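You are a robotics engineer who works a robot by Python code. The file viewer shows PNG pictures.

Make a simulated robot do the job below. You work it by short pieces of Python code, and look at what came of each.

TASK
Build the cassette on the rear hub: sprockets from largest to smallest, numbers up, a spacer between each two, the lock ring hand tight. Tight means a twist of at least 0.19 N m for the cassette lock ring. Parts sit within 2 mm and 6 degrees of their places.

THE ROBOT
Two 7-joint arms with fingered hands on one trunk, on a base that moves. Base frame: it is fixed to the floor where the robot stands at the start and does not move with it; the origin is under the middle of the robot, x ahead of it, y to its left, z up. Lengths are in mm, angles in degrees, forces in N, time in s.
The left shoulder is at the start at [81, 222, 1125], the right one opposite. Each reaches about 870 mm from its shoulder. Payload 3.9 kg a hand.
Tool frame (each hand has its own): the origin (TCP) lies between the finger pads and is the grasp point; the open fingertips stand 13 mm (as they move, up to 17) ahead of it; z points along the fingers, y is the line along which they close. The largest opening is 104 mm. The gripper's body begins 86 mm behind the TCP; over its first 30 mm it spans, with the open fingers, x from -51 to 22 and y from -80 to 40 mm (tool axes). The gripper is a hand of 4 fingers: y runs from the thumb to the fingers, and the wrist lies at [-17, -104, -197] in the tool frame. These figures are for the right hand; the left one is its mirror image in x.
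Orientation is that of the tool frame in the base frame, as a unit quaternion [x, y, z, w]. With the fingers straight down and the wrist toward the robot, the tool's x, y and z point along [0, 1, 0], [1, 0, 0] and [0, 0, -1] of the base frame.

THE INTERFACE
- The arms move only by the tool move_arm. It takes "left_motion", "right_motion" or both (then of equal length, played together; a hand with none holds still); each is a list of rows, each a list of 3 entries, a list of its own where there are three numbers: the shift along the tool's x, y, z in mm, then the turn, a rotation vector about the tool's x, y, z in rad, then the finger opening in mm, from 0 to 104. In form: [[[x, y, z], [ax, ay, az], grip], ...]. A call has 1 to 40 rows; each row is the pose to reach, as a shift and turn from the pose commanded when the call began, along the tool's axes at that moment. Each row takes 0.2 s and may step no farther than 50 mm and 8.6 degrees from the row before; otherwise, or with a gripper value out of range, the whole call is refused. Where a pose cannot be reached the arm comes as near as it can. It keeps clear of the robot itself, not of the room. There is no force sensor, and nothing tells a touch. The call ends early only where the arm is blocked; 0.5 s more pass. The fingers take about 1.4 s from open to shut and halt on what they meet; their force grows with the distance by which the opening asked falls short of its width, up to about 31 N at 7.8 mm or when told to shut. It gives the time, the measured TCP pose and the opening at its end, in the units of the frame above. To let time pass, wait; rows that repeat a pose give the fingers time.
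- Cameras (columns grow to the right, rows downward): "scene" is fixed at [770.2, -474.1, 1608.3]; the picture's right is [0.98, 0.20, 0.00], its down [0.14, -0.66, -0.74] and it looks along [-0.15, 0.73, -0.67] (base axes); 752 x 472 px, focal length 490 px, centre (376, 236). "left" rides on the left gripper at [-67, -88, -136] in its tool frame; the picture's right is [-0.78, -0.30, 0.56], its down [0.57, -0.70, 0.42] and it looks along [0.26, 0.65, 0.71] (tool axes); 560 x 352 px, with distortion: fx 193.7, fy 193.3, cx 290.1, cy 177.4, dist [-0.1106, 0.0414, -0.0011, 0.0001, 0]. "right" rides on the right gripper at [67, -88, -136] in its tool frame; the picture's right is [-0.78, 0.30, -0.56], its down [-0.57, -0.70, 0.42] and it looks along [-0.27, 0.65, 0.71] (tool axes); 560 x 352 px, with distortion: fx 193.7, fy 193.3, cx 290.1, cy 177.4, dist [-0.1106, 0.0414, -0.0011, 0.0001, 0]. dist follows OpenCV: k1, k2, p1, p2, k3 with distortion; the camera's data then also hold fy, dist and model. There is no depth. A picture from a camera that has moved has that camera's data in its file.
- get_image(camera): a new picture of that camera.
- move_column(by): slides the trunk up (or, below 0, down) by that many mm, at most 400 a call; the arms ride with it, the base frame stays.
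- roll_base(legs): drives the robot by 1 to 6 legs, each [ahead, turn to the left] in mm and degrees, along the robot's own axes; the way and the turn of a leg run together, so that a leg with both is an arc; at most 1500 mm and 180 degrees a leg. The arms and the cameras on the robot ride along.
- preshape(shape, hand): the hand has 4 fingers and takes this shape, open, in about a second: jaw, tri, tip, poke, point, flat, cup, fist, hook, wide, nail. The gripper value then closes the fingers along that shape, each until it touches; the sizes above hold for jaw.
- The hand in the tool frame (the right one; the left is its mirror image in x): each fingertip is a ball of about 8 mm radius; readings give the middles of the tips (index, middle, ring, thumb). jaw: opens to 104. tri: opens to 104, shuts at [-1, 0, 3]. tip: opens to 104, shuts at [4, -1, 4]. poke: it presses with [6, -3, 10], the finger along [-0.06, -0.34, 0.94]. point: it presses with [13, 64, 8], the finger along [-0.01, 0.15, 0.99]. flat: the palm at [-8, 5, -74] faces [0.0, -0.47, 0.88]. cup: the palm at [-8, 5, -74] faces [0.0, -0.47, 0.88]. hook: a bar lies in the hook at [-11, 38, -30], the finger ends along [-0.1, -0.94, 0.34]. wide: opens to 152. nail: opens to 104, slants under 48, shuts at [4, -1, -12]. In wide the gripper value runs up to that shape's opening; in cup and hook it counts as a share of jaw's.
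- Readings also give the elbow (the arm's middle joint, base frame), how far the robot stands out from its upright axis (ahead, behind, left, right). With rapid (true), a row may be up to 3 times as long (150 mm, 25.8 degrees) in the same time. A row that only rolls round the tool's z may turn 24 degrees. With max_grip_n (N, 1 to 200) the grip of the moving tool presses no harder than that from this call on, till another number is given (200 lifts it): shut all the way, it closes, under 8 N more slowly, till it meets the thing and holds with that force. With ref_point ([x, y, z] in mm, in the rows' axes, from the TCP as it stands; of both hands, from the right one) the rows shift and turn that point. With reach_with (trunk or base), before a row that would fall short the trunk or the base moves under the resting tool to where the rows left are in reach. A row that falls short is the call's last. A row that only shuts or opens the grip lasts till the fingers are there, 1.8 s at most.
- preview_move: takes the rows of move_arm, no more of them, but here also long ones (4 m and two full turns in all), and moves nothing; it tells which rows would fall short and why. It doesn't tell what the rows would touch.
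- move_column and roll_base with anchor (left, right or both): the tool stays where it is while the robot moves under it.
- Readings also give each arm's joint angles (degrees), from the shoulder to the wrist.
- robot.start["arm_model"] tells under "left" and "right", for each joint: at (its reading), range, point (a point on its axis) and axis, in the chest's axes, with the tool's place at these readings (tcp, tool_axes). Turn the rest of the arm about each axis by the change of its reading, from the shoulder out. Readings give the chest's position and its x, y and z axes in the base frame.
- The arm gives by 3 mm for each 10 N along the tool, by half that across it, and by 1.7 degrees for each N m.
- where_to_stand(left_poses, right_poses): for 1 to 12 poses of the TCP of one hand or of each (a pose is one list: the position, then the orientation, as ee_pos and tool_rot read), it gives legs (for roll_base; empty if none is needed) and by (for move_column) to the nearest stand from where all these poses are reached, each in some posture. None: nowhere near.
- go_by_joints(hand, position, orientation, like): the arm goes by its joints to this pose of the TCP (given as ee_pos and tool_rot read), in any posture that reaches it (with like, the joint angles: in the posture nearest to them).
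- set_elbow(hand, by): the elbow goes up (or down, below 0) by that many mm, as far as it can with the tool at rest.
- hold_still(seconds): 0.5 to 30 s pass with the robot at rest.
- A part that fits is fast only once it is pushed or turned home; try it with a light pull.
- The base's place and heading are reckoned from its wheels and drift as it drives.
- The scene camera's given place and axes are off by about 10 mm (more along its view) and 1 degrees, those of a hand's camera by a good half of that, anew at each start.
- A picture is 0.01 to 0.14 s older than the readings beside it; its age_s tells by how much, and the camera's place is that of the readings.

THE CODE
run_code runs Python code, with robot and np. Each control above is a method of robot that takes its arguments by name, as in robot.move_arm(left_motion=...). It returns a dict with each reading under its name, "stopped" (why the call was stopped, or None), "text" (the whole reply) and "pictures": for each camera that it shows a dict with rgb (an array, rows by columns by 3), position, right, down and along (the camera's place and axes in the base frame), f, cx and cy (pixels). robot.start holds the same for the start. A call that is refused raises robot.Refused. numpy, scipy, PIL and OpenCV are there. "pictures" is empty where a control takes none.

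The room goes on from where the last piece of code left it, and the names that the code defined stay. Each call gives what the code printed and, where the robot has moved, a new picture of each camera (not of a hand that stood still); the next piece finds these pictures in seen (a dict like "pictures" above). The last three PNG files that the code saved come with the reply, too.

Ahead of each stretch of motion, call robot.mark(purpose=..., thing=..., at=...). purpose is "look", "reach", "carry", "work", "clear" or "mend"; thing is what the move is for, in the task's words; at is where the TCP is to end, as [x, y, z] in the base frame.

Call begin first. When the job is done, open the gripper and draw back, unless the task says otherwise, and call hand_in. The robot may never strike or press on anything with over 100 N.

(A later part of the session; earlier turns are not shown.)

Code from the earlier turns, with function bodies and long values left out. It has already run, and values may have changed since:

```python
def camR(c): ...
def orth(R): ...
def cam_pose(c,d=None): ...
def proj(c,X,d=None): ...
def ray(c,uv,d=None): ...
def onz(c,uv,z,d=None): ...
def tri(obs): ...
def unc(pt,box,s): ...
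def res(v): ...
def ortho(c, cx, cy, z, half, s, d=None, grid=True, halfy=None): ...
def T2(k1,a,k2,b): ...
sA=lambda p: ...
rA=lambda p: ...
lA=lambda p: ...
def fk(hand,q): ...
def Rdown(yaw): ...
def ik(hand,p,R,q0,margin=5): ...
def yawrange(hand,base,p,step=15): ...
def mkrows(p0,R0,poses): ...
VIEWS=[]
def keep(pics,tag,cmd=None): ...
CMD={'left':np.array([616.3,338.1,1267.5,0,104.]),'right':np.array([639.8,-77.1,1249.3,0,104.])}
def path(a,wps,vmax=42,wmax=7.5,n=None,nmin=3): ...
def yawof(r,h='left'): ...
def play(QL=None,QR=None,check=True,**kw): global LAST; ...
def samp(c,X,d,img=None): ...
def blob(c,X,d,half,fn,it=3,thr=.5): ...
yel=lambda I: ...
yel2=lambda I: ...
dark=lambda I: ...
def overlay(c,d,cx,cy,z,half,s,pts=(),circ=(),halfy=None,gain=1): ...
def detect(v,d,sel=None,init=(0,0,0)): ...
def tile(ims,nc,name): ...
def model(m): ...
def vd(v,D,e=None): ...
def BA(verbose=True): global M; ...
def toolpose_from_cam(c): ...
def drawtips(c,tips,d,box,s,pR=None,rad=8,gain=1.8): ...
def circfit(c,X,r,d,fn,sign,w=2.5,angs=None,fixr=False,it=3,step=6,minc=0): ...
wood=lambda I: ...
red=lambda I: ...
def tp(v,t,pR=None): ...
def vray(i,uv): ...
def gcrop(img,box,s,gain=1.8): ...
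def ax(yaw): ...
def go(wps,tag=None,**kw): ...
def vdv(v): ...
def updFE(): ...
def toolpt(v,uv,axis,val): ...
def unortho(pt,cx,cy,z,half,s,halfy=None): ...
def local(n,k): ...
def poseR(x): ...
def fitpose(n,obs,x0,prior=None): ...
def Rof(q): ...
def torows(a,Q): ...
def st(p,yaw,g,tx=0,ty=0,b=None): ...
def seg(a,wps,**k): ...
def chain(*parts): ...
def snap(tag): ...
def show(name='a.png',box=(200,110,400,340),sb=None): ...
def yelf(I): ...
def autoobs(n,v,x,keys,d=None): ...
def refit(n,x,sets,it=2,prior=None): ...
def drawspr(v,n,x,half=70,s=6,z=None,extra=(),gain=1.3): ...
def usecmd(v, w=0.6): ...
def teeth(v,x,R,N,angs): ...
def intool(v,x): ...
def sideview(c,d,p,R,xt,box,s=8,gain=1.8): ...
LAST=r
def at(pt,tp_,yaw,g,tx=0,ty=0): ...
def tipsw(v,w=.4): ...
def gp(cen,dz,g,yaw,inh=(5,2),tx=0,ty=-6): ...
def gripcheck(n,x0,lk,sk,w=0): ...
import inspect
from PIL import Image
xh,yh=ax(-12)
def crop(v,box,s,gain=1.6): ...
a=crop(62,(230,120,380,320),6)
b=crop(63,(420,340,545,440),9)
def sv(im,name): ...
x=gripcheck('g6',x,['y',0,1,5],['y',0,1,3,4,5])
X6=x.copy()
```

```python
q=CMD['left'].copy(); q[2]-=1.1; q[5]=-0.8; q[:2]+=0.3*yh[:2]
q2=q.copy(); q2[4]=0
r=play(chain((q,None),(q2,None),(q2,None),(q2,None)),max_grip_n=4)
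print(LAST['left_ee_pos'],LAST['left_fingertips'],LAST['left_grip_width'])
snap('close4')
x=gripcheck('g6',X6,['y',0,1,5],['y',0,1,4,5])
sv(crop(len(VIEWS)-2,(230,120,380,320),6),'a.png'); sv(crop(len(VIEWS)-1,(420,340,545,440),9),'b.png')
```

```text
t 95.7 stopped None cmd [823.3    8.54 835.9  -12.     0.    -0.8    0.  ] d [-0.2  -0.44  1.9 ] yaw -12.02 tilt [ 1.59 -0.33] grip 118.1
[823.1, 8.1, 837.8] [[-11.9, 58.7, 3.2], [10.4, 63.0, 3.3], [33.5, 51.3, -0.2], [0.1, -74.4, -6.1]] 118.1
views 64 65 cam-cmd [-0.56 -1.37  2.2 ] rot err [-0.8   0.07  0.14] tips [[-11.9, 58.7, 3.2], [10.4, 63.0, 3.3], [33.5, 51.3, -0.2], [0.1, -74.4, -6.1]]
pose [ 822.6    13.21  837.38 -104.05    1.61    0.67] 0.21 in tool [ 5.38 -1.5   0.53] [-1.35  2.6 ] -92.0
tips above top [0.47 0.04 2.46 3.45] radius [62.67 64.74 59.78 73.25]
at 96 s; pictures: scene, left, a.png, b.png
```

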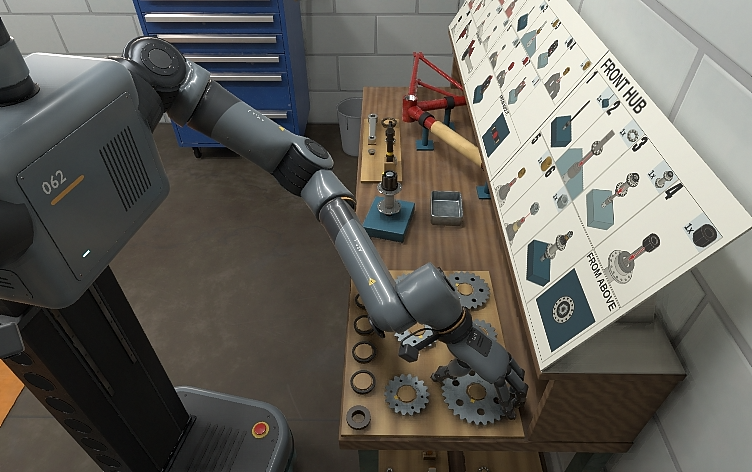

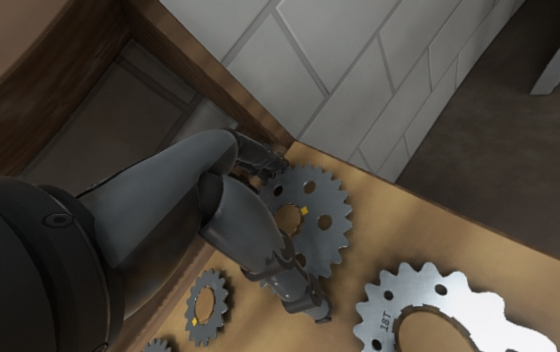

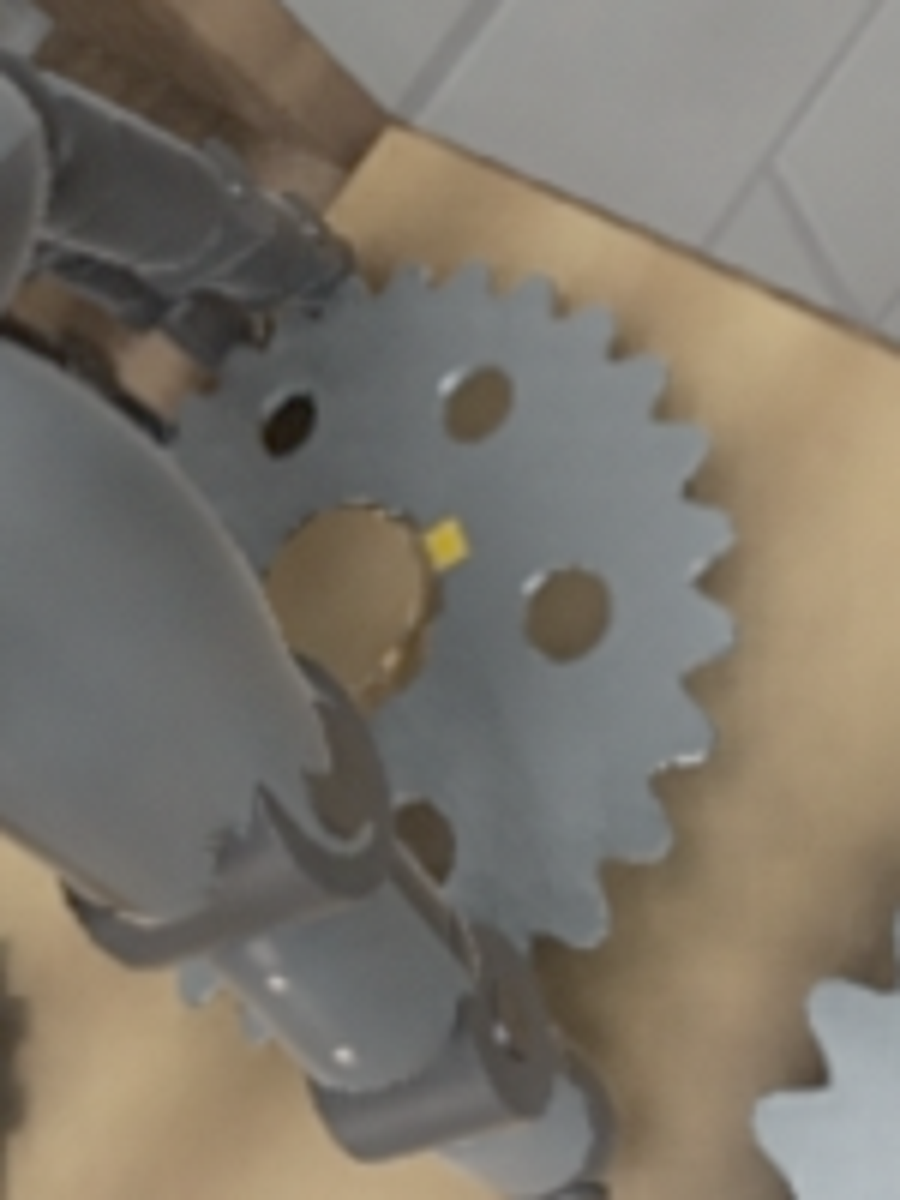

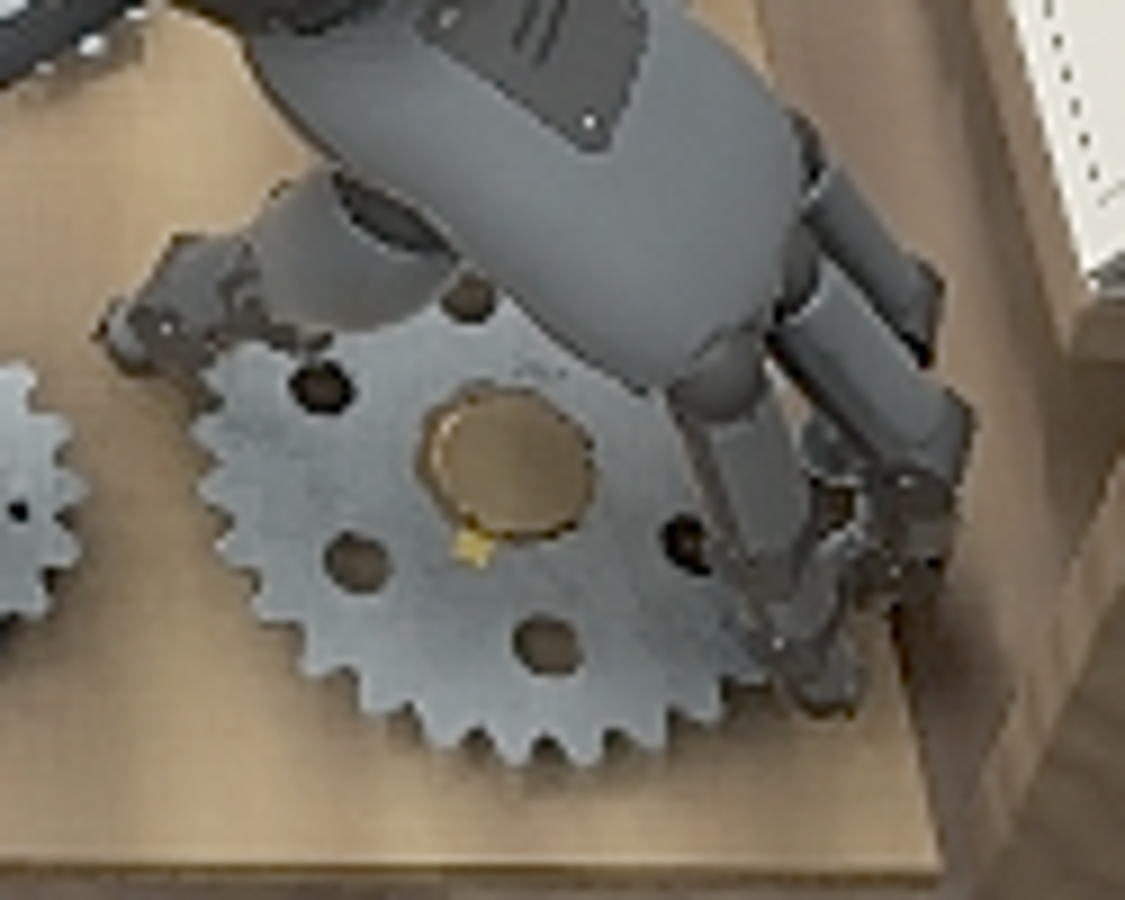

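```python
def uvc(box,s,p): return np.array([box[0]+p[0]/s-0.5, box[1]+p[1]/s-0.5])
bl=(230,120,380,320); bs=(420,340,545,440)
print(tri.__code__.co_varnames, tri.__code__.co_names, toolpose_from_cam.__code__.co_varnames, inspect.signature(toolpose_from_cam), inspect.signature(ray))
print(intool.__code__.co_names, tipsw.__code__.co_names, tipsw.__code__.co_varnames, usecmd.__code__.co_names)
def tri2(obs):
    A=np.zeros((3,3)); b=np.zeros(3); L=[]
    for v,uv in obs:
        o,dv=ray(v['c'],uv,vdv(v)); dv=dv/np.linalg.norm(dv); P=np.eye(3)-np.outer(dv,dv); A+=P; b+=P@o; L.append((o,P))
    X=np.linalg.solve(A,b); return X,[float(np.linalg.norm(P@(X-o))) for o,P in L]
for vl,vs,pl,ps in [(62,63,(497,1030),(160,320)),(64,65,(500,1033),(168,327))]:
    X,res=tri2([(VIEWS[vl],uvc(bl,6,pl)),(VIEWS[vs],uvc(bs,9,ps))])
    out=tipsw(VIEWS[vl],0)
    print(X,res); print(out)
r=robot.get_image(camera='right'); sv(gcrop(r['pictures']['right']['rgb'],(100,60,420,352),4,1.3),'a.png')
```

```text
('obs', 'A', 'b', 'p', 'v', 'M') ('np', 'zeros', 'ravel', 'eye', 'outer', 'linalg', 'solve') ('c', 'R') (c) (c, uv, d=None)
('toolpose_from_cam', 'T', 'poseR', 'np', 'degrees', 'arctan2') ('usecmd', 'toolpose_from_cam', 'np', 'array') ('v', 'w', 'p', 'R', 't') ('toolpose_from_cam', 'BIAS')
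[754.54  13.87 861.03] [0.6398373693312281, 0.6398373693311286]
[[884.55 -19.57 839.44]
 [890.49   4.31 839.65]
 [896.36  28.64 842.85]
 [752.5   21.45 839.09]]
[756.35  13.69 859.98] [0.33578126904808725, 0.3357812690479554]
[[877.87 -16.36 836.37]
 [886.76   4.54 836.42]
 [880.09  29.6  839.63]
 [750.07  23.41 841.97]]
at 96 s; pictures: a.png
```

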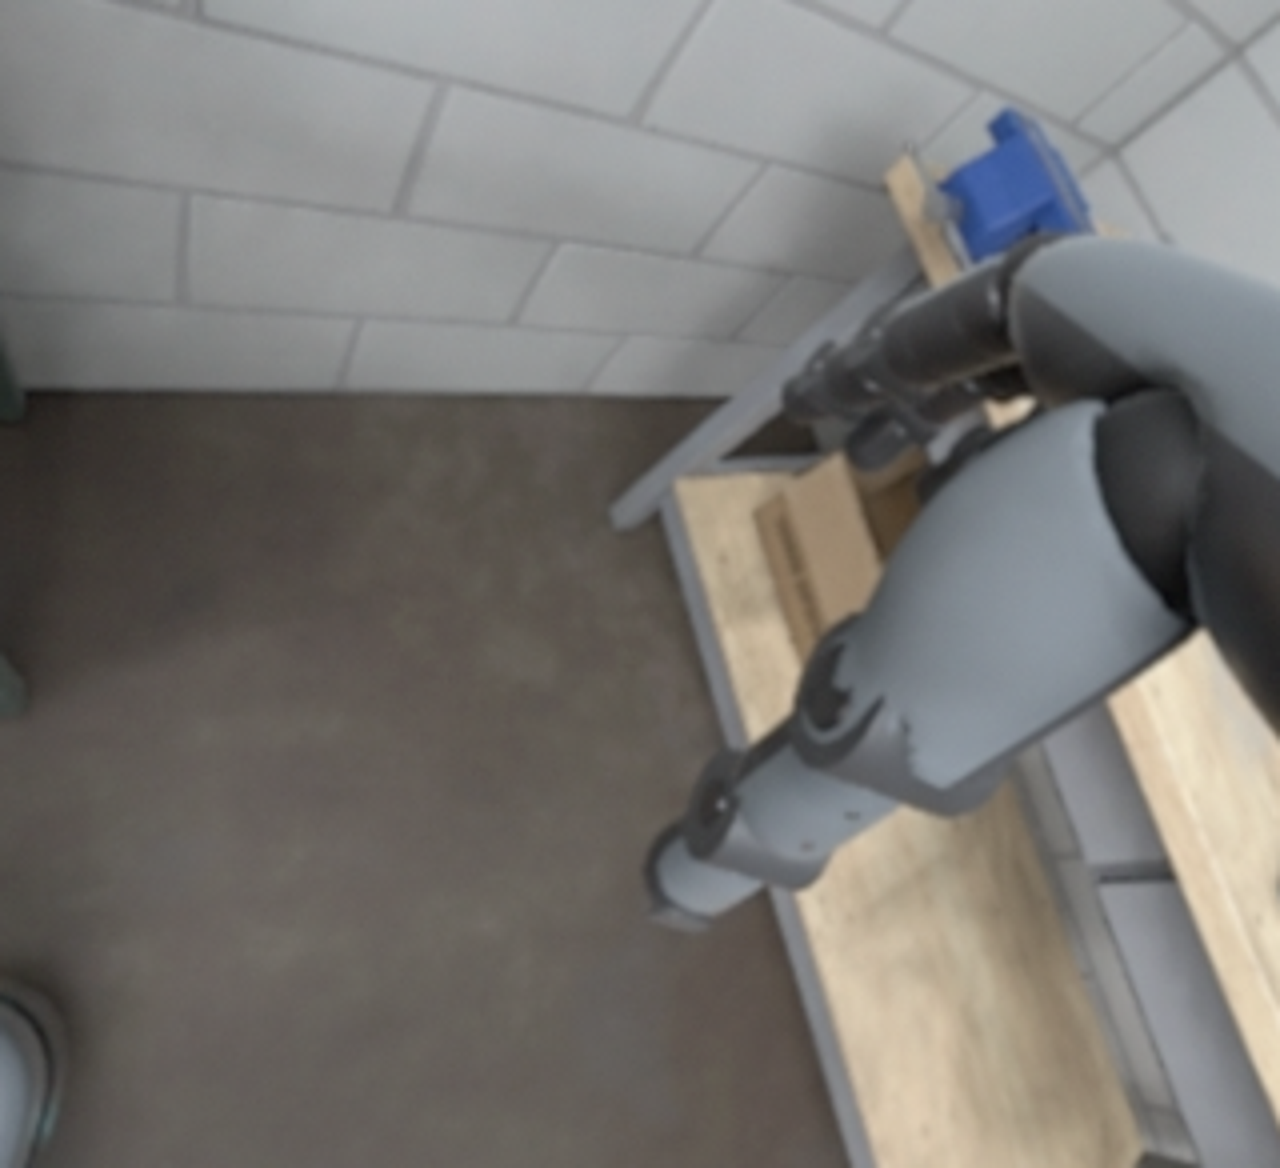

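```python
np.set_printoptions(linewidth=200,suppress=True,precision=1)
for i,v in enumerate(VIEWS):
    if v['cam']!='left' or i<10: continue
    try:
        r=v['r']; t=np.array(r['left_fingertips']); p,R=toolpose_from_cam(v['c'])
        tw=p+t@R.T
        print(i,v['tag'][:10].ljust(10),'cmd',np.round(v['cmd'],1),'d',np.round(p-v['cmd'][:3],1),'g',r['left_grip_width'],'z',tw[:,2],'r',np.linalg.norm(tw[:,:2]-[823,12.5],axis=1),'ty',t[:,1],'tz',t[:,2])
    except Exception as e: print(i,e)
np.set_printoptions(precision=2)
```

```text
10 grip6      cmd [825.7   9.  834.3 -15.    0. ] d [-1.  -2.2  3.5] g 119.9 z [835.4 837.1 836.8 842.8] r [66.2 69.8 65.5 69.7] ty [ 60.8  66.5  55.8 -72.6] tz [ 2.9  1.1  1.3 -5.5]
12 lift6      cmd [825.7   9.  862.  -15.    0. ] d [-2.1  0.   0.2] g 67.9 z [857.7 857.8 861.5 858. ] r [35.1 39.9 56.5 44. ] ty [ 30.8  37.6  45.9 -45.3] tz [4.5 4.3 0.5 4.4]
14 'r'
16 mend0      cmd [808.4  16.7 832.4  -9.6 130.   -1.5   0. ] d [-1.3 -1.5  1.5] g 130.4 z [839.8 839.3 843.2 837.1] r [56.7 56.7 66.2 89.9] ty [ 70.9  72.   71.7 -73.7] tz [-4.4 -3.9 -7.8 -4.7]
18 mend1      cmd [822.4  11.3 838.3  -9.6 130.   -1.5   0. ] d [-3.2 -0.5 -1.8] g 129.9 z [842.5 842.  845.8 839.4] r [69.4 68.8 76.  74.6] ty [ 70.9  72.   71.7 -70.9] tz [-4.4 -3.9 -7.8 -4.5]
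20 poke0      cmd [814.7  22.6 866.5  -9.6 130.    0.    0. ] d [-3.  -0.2 -0.5] g 0.0 z [864.8 905.6 913.9 900.1] r [16.9 24.5 43.1 14.7] ty [-3.9 -2.5 -7.   1.8] tz [  1.2 -39.6 -47.9 -34. ]
22 poke1      cmd [843.4  16.5 846.   -9.6 104.    0.    0. ] d [-5.3 -1.9  4.6] g 0.0 z [849.3 897.1 904.5 891.2] r [11.5 19.3 36.7 11.5] ty [-3.1 -3.9 -6.7 -3.3] tz [  1.3 -46.6 -54.1 -40.6]
24 poke2      cmd [838.8  17.4 848.3  -9.6 104.    0.    0. ] d [-5.5 -1.1  3.1] g 0.0 z [848.2 898.  905.5 892.1] r [ 9.6 17.8 36.6  6.5] ty [-0.2 -3.9 -6.7 -3.3] tz [  3.3 -46.6 -54.1 -40.6]
26 poke3      cmd [864.9   8.4 849.   -9.6 104.    0.    0. ] d [-2.6 -0.7 -0.8] g 0.0 z [845.1 894.8 902.3 888.9] r [38.8 38.2 46.7 36.8] ty [-1.2 -3.9 -6.7 -3.3] tz [  3.2 -46.6 -54.1 -40.6]
28 low6b      cmd [832.6   9.9 838.5  -6.2 127.   -1.7   0. ] d [-3.5 -0.9 -0.1] g 127.1 z [844.5 843.7 847.4 841.4] r [78.1 78.2 84.4 66.4] ty [ 70.   71.4  71.4 -72.7] tz [-4.  -3.2 -6.9 -5.2]
30 grip6b     cmd [834.4   9.7 838.9  -6.2 100.   -1.7   0. ] d [-3.6 -1.4  1. ] g 106.7 z [839.6 838.1 841.4 838.9] r [68.3 68.2 67.9 57.9] ty [ 58.4  59.5  52.4 -66. ] tz [ 2.2  3.7  0.2 -1.2]
32 lift6b     cmd [834.4   9.7 845.9  -6.2 100.   -1.7   0. ] d [-2.5 -1.7  2.1] g 75.2 z [844.9 845.6 848.8 841.2] r [48.4 48.8 63.5 32.5] ty [ 37.   38.9  46.3 -41.9] tz [4.7 4.  1.1 5. ]
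34 poke4      cmd [839.8  16.7 868.6  -6.2 104.   -0.    0. ] d [-1.8 -0.8 -0.1] g 0.0 z [869.  908.8 919.1 902.7] r [ 7.5 20.6 36.2 21.8] ty [-7.  -2.2 -6.9  2.9] tz [ -0.5 -40.3 -50.6 -34.2]
36 poke5      cmd [808.2  19.8 850.3  -6.2 104.    0.    0. ] d [-3.6 -0.8  1.1] g 0.0 z [851.9 897.9 905.3 884.1] r [26.  27.5 42.8 21. ] ty [-7.  -3.4 -6.8  2.9] tz [ -0.5 -46.5 -53.9 -32.7]
38 thumb0     cmd [882.4   5.7 864.2  -6.2  74.   -4.    0. ] d [-3.6 -0.7  0.8] g 72.2 z [864.1 863.4 868.2 858.5] r [101.2 101.8 105.7  11.2] ty [ 44.   44.8  44.7 -45.6] tz [ 3.8  4.6 -0.3  3.5]
40 thumb1     cmd [851.1   6.2 854.6  -6.2  74.   -4.    0. ] d [-2.9 -1.4  1.6] g 74.8 z [855.2 854.4 859.2 850.6] r [71.7 71.1 75.7 21.9] ty [ 44.   44.8  44.7 -47.2] tz [ 3.8  4.6 -0.3  2.6]
42 thumb2     cmd [865.7   5.6 847.3  -6.2  98.    4.9   0. ] d [-2.9 -1.2  1.1] g 103.8 z [839.8 839.  843.1 851.2] r [ 97.4  97.5 101.5  13.5] ty [ 56.2  57.3  56.4 -52.9] tz [3.9 4.6 0.6 1.7]
44 push1      cmd [833.7  11.  846.7  -6.2  98.    4.9   0. ] d [-2.  -1.3  0.2] g 93.5 z [838.7 837.7 841.7 849.8] r [64.5 66.4 73.  48.7] ty [ 54.7  57.3  56.4 -57.6] tz [3.8 4.6 0.6 1.8]
46 push2      cmd [810.5  24.8 847.4 -28.   98.   -6.3   0. ] d [-4.3 -0.   0.2] g 93.5 z [850.  849.4 853.2 839.3] r [35.2 39.8 51.9 77.7] ty [ 54.7  57.3  56.4 -57.6] tz [3.8 4.6 0.6 1.8]
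48 push3      cmd [825.4  16.6 847.7 -28.   98.   -6.3   0. ] d [-2.5 -1.  -0.5] g 92.7 z [849.5 848.9 852.6 839.3] r [53.9 57.8 66.2 58.7] ty [ 54.7  57.3  56.4 -57.6] tz [3.8 4.6 0.6 1.4]
50 low6c      cmd [818.9  10.4 836.1 -12.  152.    5.4   3. ] d [-0.8 -0.4 -0.3] g 151.5 z [841.2 841.  847.2 857.8] r [81.7 80.8 86.6 86.8] ty [ 82.9  83.9  83.1 -84.1] tz [-14.2 -12.6 -17.3 -14.2]
52 grip6c     cmd [815.4  11.1 836.8 -12.    0.    6.1   3. ] d [ 4.3 -0.9  9.1] g 115.0 z [842.2 840.4 845.5 848.4] r [64.  64.4 71.1 57.4] ty [ 64.8  66.9  65.6 -54.6] tz [-2.   0.9 -2.8  1.6]
54 low6d      cmd [825.2   8.1 840.7 -12.  126.    0.   -6. ] d [-2.3  0.1  1.6] g 126.3 z [847.  843.6 844.5 846.5] r [72.  71.7 78.6 70.2] ty [ 68.9  70.6  70.7 -71. ] tz [-3.5 -2.6 -6.1 -4. ]
56 grip6d     cmd [822.5   8.6 839.  -12.    0.    0.   -6. ] d [-0.1 -1.5  4.7] g 107.3 z [841.4 839.5 840.1 844.9] r [59.9 60.4 60.4 64.6] ty [ 56.7  59.7  53.  -64.9] tz [ 3.8  3.2  0.1 -1.3]
58 grip6e     cmd [822.5   8.6 838.  -12.    0.    0.   -6. ] d [-0.5 -2.7  5.5] g 106.1 z [841.2 839.2 839.8 845.5] r [60.2 60.6 59.8 64.4] ty [ 56.7  60.1  52.6 -64.5] tz [ 3.8  3.5  0.2 -2.3]
60 grip6f     cmd [822.5   8.6 838.  -12.  115.    0.   -6. ] d [-1.2  0.4  2.2] g 111.3 z [839.6 838.4 835.7 842. ] r [61.1 63.9 64.2 67.6] ty [ 60.   64.5  57.6 -66.5] tz [ 2.2  1.   1.2 -2.3]
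62 level      cmd [823.    8.6 837.  -12.  122.   -1.2   0. ] d [-2.8 -0.2 -1. ] g 121.4 z [839.  839.2 842.4 838.6] r [68.7 67.2 74.4 71.8] ty [ 68.1  68.9  69.6 -69.6] tz [-1.5 -1.8 -5.1 -4.1]
64 close4     cmd [823.3   8.5 835.9 -12.    0.   -0.8   0. ] d [-0.6 -1.4  2.2] g 118.1 z [836.5 836.6 839.8 842.1] r [62.1 64.1 59.3 73.9] ty [ 58.7  63.   51.3 -74.4] tz [ 3.2  3.3 -0.2 -6.1]
at 96 s; pictures: none, as the robot has not moved
```

```python
q=CMD['left'].copy()
# view 62: cmd (823,8.6,837) gave the plate centre at (4.7,0.66) in the tool; want (4.7,2.2)
q[:3]=np.array([823.,8.6,839.8])-1.5*yh; q[4]=122; q[5]=-0.3; q[6]=-1
q2=q.copy(); q2[4]=105
r=play(chain((q,None),(q,None),(q,None),(q2,None),(q2,None),(q2,None)),max_grip_n=5)
print(LAST['left_ee_pos'],LAST['left_fingertips'],LAST['left_grip_width'])
snap('close5')
x=gripcheck('g6',X6,['y',0,1,5],['y',0,4,5])
sv(crop(len(VIEWS)-2,(230,120,380,320),6),'a.png'); sv(crop(len(VIEWS)-1,(420,340,545,440),9),'b.png')
```

```text
t 98.2 stopped None cmd [821.53   8.91 839.8  -12.   105.    -0.3   -1.  ] d [-0.43 -0.91  1.6 ] yaw -12.02 tilt [-0.01 -0.9 ] grip 111.8
[821.1, 8.0, 841.4] [[-11.7, 59.0, 1.8], [11.2, 62.0, 3.2], [33.8, 54.9, 0.0], [-0.9, -64.1, -2.2]] 111.8
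views 66 67 cam-cmd [-2.78 -1.74  1.17] rot err [0.11 0.19 0.11] tips [[-11.7, 59.0, 1.8], [11.2, 62.0, 3.2], [33.8, 54.9, 0.0], [-0.9, -64.1, -2.2]]
pose [ 822.32   13.03  837.25 -105.83    0.4     0.8 ] 0.17 in tool [5.89 1.19 3.86] [-1.04  1.06] -93.7
tips above top [3.45 1.69 4.35 4.97] radius [60.41 61.04 60.55 65.65]
at 98 s; pictures: scene, left, a.png, b.png
```

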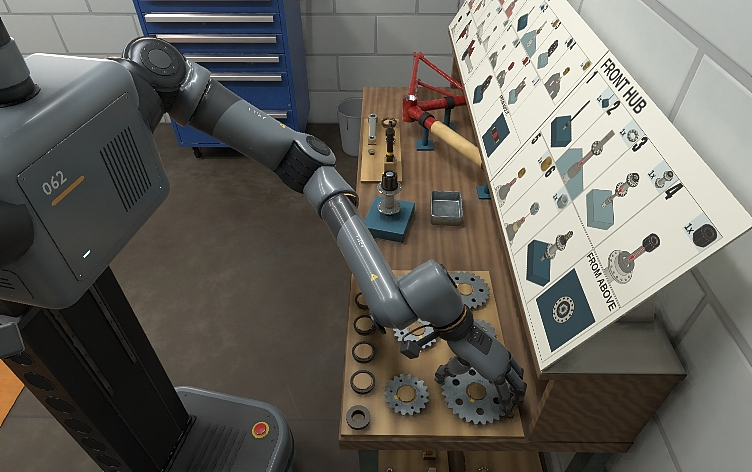

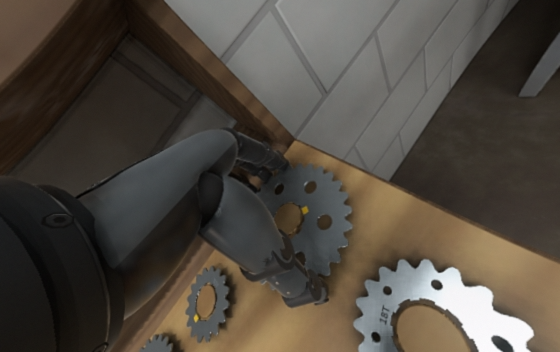

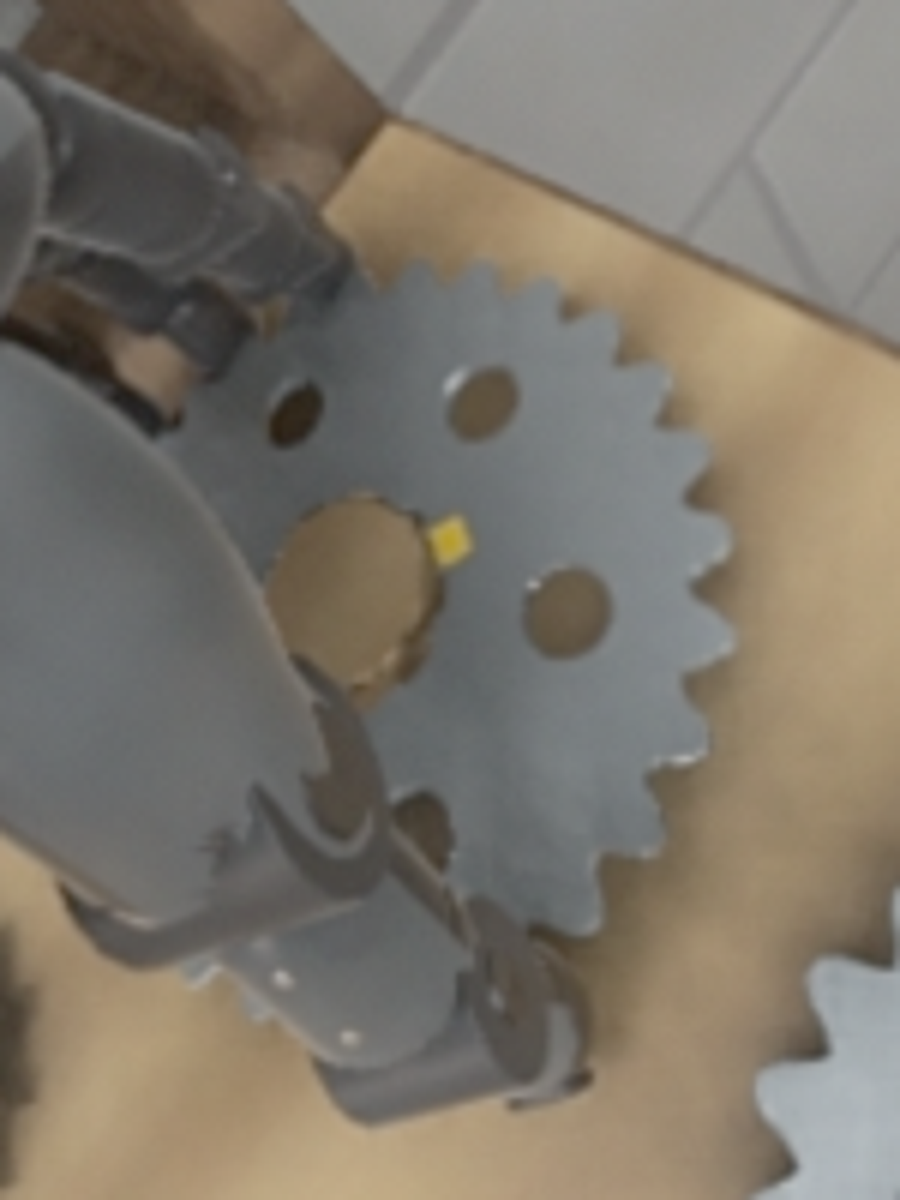

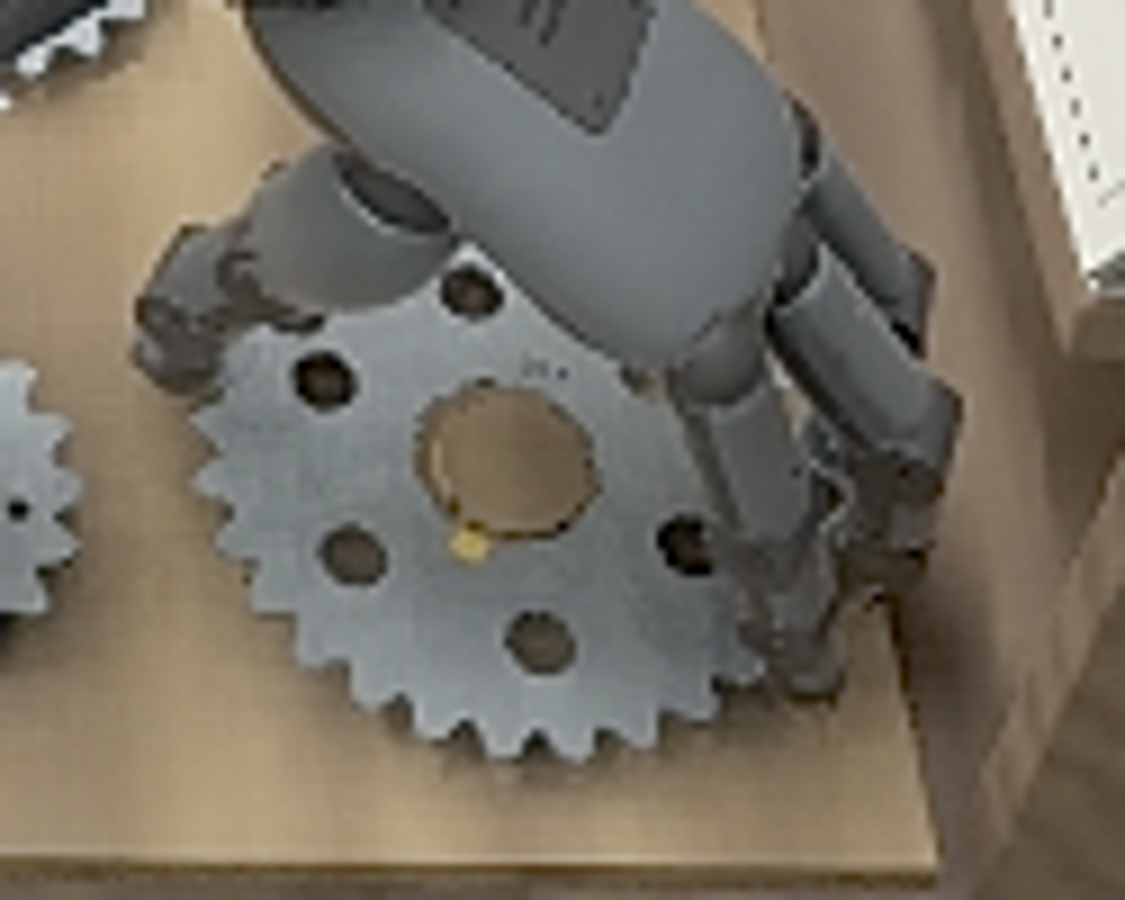

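```python
q=CMD['left'].copy(); q1=q.copy(); q1[2]+=2; q2=q.copy(); q2[2]+=4
r=play(chain((q1,None),(q2,None)))
print(LAST['left_ee_pos'],LAST['left_fingertips'],LAST['left_grip_width'])
snap('lift4')
x=gripcheck('g6',x,['y',0,1,5],['y',0,4,5])
sv(crop(len(VIEWS)-2,(230,120,380,320),6),'a.png'); sv(crop(len(VIEWS)-1,(420,340,545,440),9),'b.png')
```

```text
t 99.1 stopped None cmd [821.53   8.91 843.8  -12.   105.    -0.3   -1.  ] d [-1.13  0.09  1.  ] yaw -12.18 tilt [-0.18 -0.88] grip 112.4
[820.4, 9.0, 844.8] [[-12.5, 57.2, 3.6], [11.1, 60.9, 3.3], [34.5, 52.8, -0.1], [-0.3, -63.2, -1.6]] 112.4
views 68 69 cam-cmd [-1.48 -2.21 -0.4 ] rot err [0.42 0.03 0.13] tips [[-12.5, 57.2, 3.6], [11.1, 60.9, 3.3], [34.5, 52.8, -0.1], [-0.3, -63.2, -1.6]]
pose [ 821.19   13.41  838.11 -105.58    0.1    -0.41] 0.14 in tool [ 5.74 -0.21  5.9 ] [-1.15 -0.5 ] -93.4
tips above top [2.16 1.96 4.95 8.16] radius [60.23 61.35 60.37 63.25]
at 99 s; pictures: scene, a.png, b.png
```

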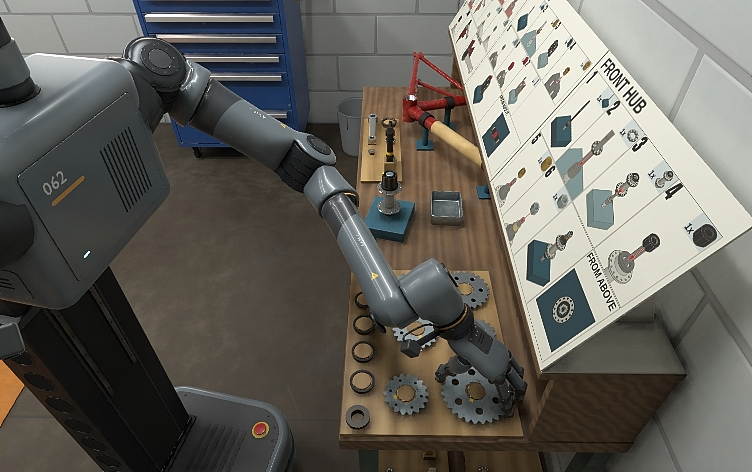

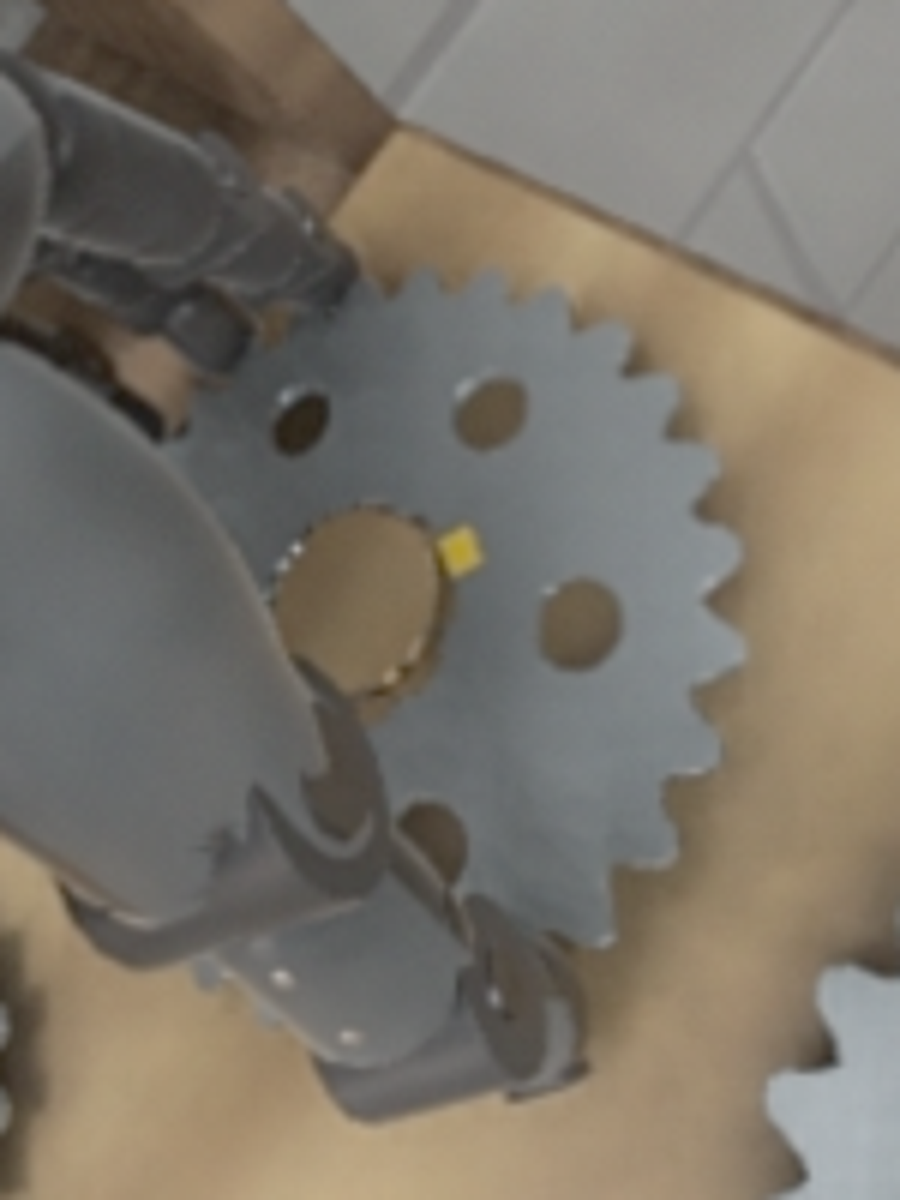

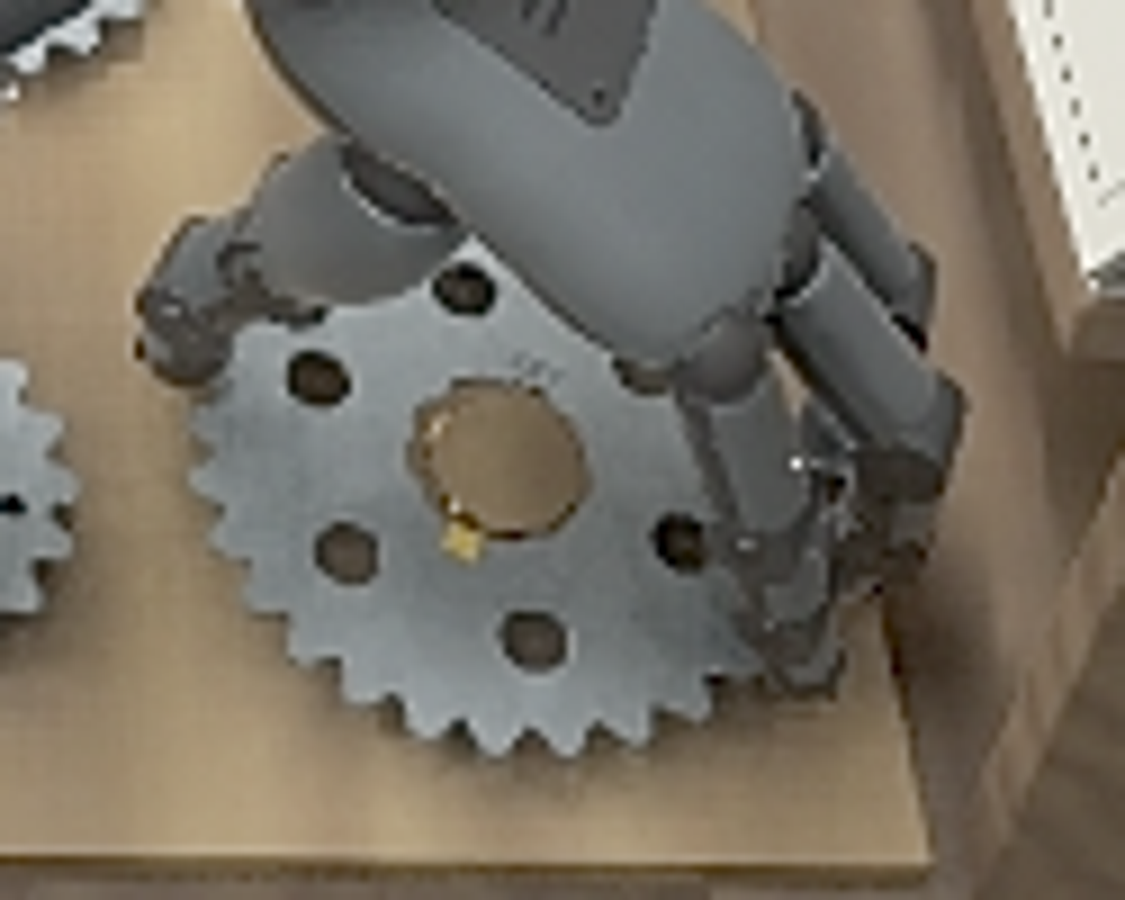

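```python
q0=CMD['left'].copy(); q0[4]=122
q=np.array([825.5,8.1,839.0,-12,122,-1.7,-1.5])
q2=q.copy(); q2[4]=100
r=play(chain((q0,None),([q],dict(n=2)),(q,None),(q2,None),(q2,None),(q2,None)),max_grip_n=7)
print(LAST['left_ee_pos'],LAST['left_fingertips'],LAST['left_grip_width'])
snap('close7')
x=gripcheck('g6',x,['y',0,1,5],['y',0,4,5])
sv(crop(len(VIEWS)-2,(230,120,380,320),6),'a.png'); sv(crop(len(VIEWS)-1,(420,340,545,440),9),'b.png')
```

```text
t 106.2 stopped None cmd [825.5   8.1 839.  -12.  100.   -1.7  -1.5] d [-3.5 -0.3  1. ] yaw -11.91 tilt [ 1.46 -1.62] grip 111.6
[822.0, 7.8, 840.0] [[-12.3, 58.6, 3.0], [10.2, 63.6, 2.7], [34.6, 55.6, -0.3], [-0.2, -64.6, -1.5]] 111.6
views 70 71 cam-cmd [-4.64 -1.55  2.42] rot err [-0.13  0.03  0.18] tips [[-12.3, 58.6, 3.0], [10.2, 63.6, 2.7], [34.6, 55.6, -0.3], [-0.2, -64.6, -1.5]]
pose [ 824.39   12.79  838.43 -105.95    1.14    1.23] 0.18 in tool [6.17 1.64 2.17] [-2.32  3.27] -93.8
tips above top [3.18 2.85 4.4  0.14] radius [59.87 62.08 60.94 66.62]
at 106 s; pictures: scene, left, a.png, b.png
```

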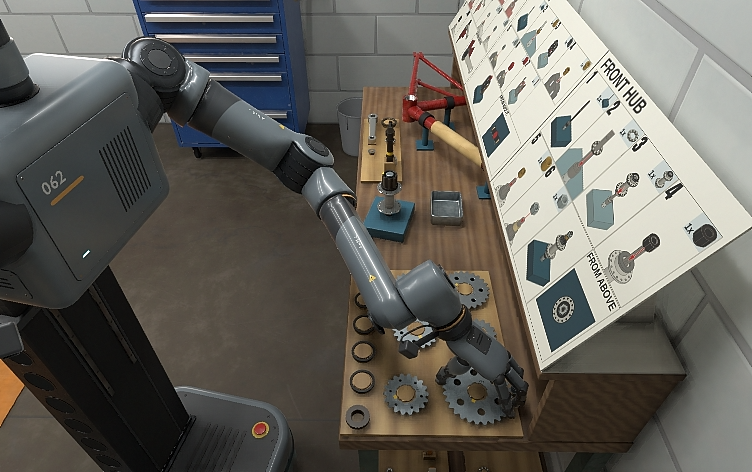

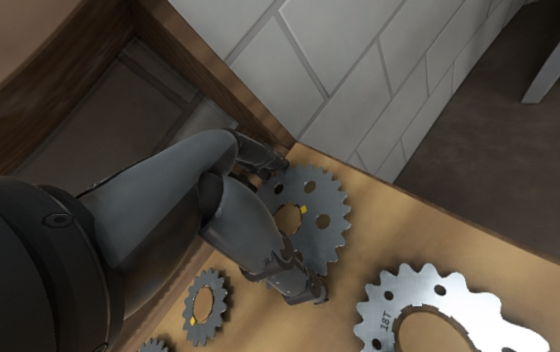

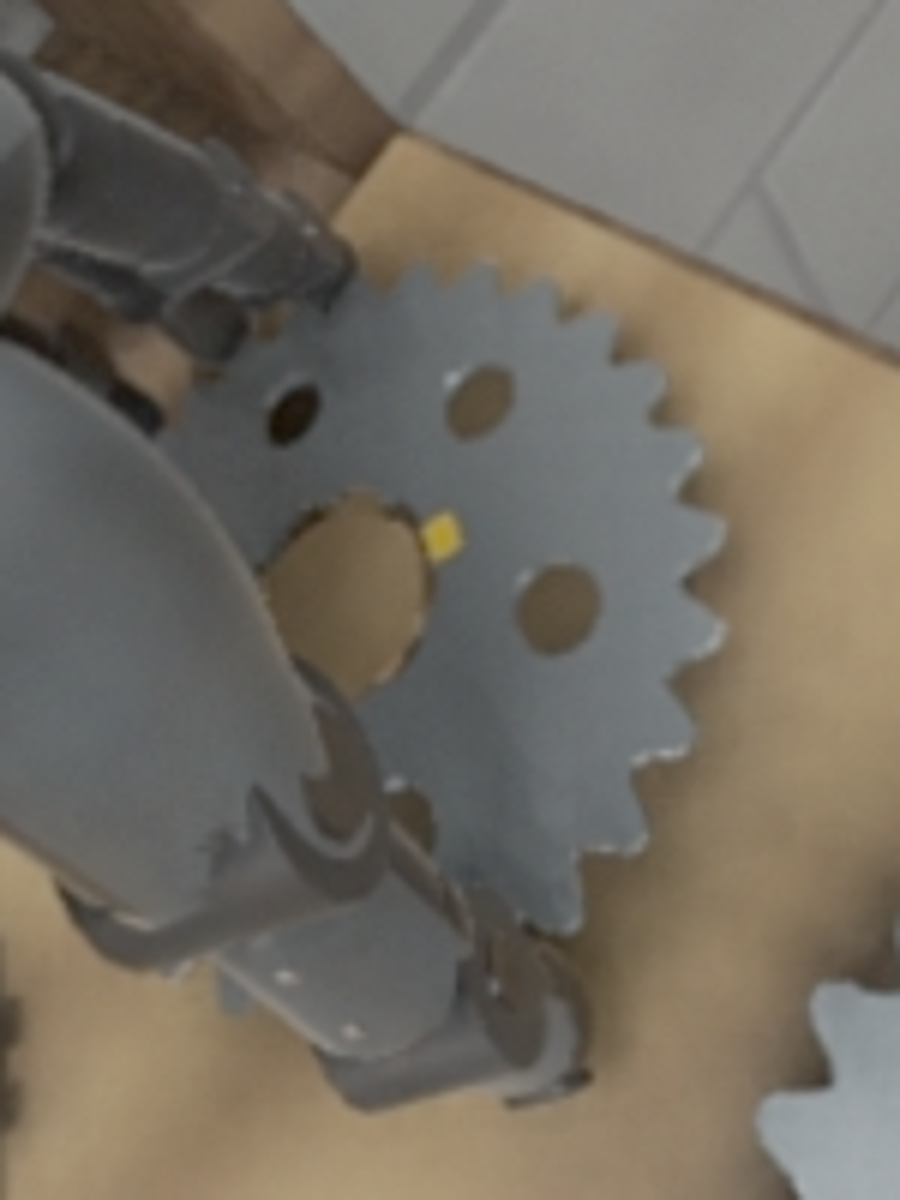

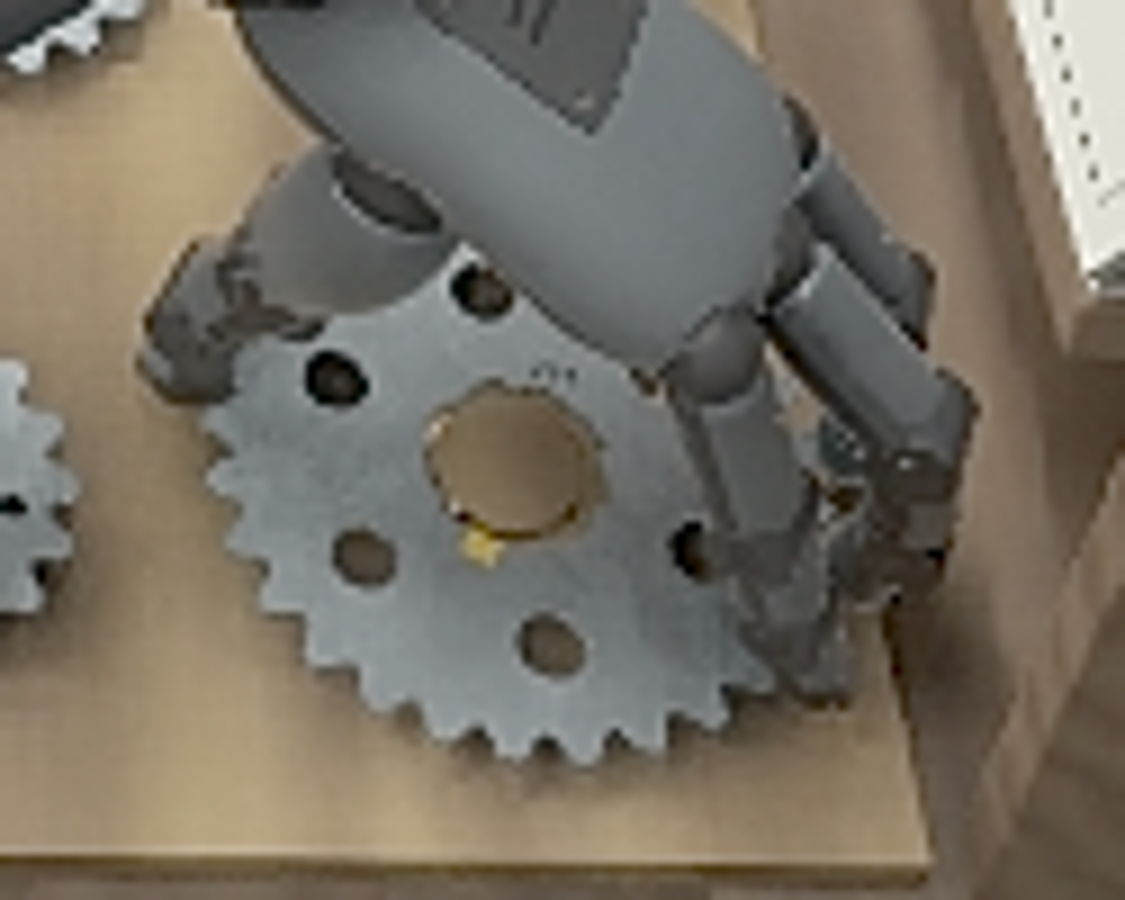

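```python
q=CMD['left'].copy(); q1=q.copy(); q1[:3]-=2.5*yh; q1[2]+=1; q2=q1.copy(); q2[2]+=2; q3=q1.copy(); q3[2]+=4
r=play(chain((q1,None),(q2,None),(q3,None)))
print(LAST['left_ee_pos'],LAST['left_fingertips'],LAST['left_grip_width'])
snap('lift7')
x=gripcheck('g6',x,['y',0,1,5],['y',0,4,5])
sv(crop(len(VIEWS)-2,(230,120,380,320),6),'a.png'); sv(crop(len(VIEWS)-1,(420,340,545,440),9),'b.png')
```

```text
t 107.2 stopped None cmd [823.05   8.62 844.   -12.   100.    -1.7   -1.5 ] d [-0.65  0.08 -0.2 ] yaw -12.16 tilt [ 1.37 -1.69] grip 108.8
[822.4, 8.7, 843.8] [[-10.8, 50.9, 4.8], [11.3, 62.0, 1.9], [33.8, 55.5, 0.0], [-0.1, -57.9, 1.4]] 108.8
views 72 73 cam-cmd [-2.79  0.69  0.4 ] rot err [0.01 0.04 0.08] tips [[-10.8, 50.9, 4.8], [11.3, 62.0, 1.9], [33.8, 55.5, 0.0], [-0.1, -57.9, 1.4]]
pose [ 831.29   11.13  838.81 -108.97    2.08    8.31] 0.23 in tool [4.29 9.13 5.45] [-1.73 10.2 ] -96.8
tips above top [ 8.53 12.7  12.73 -7.82] radius [44.36 53.22 54.9  67.26]
at 107 s; pictures: scene, left, a.png, b.png
```

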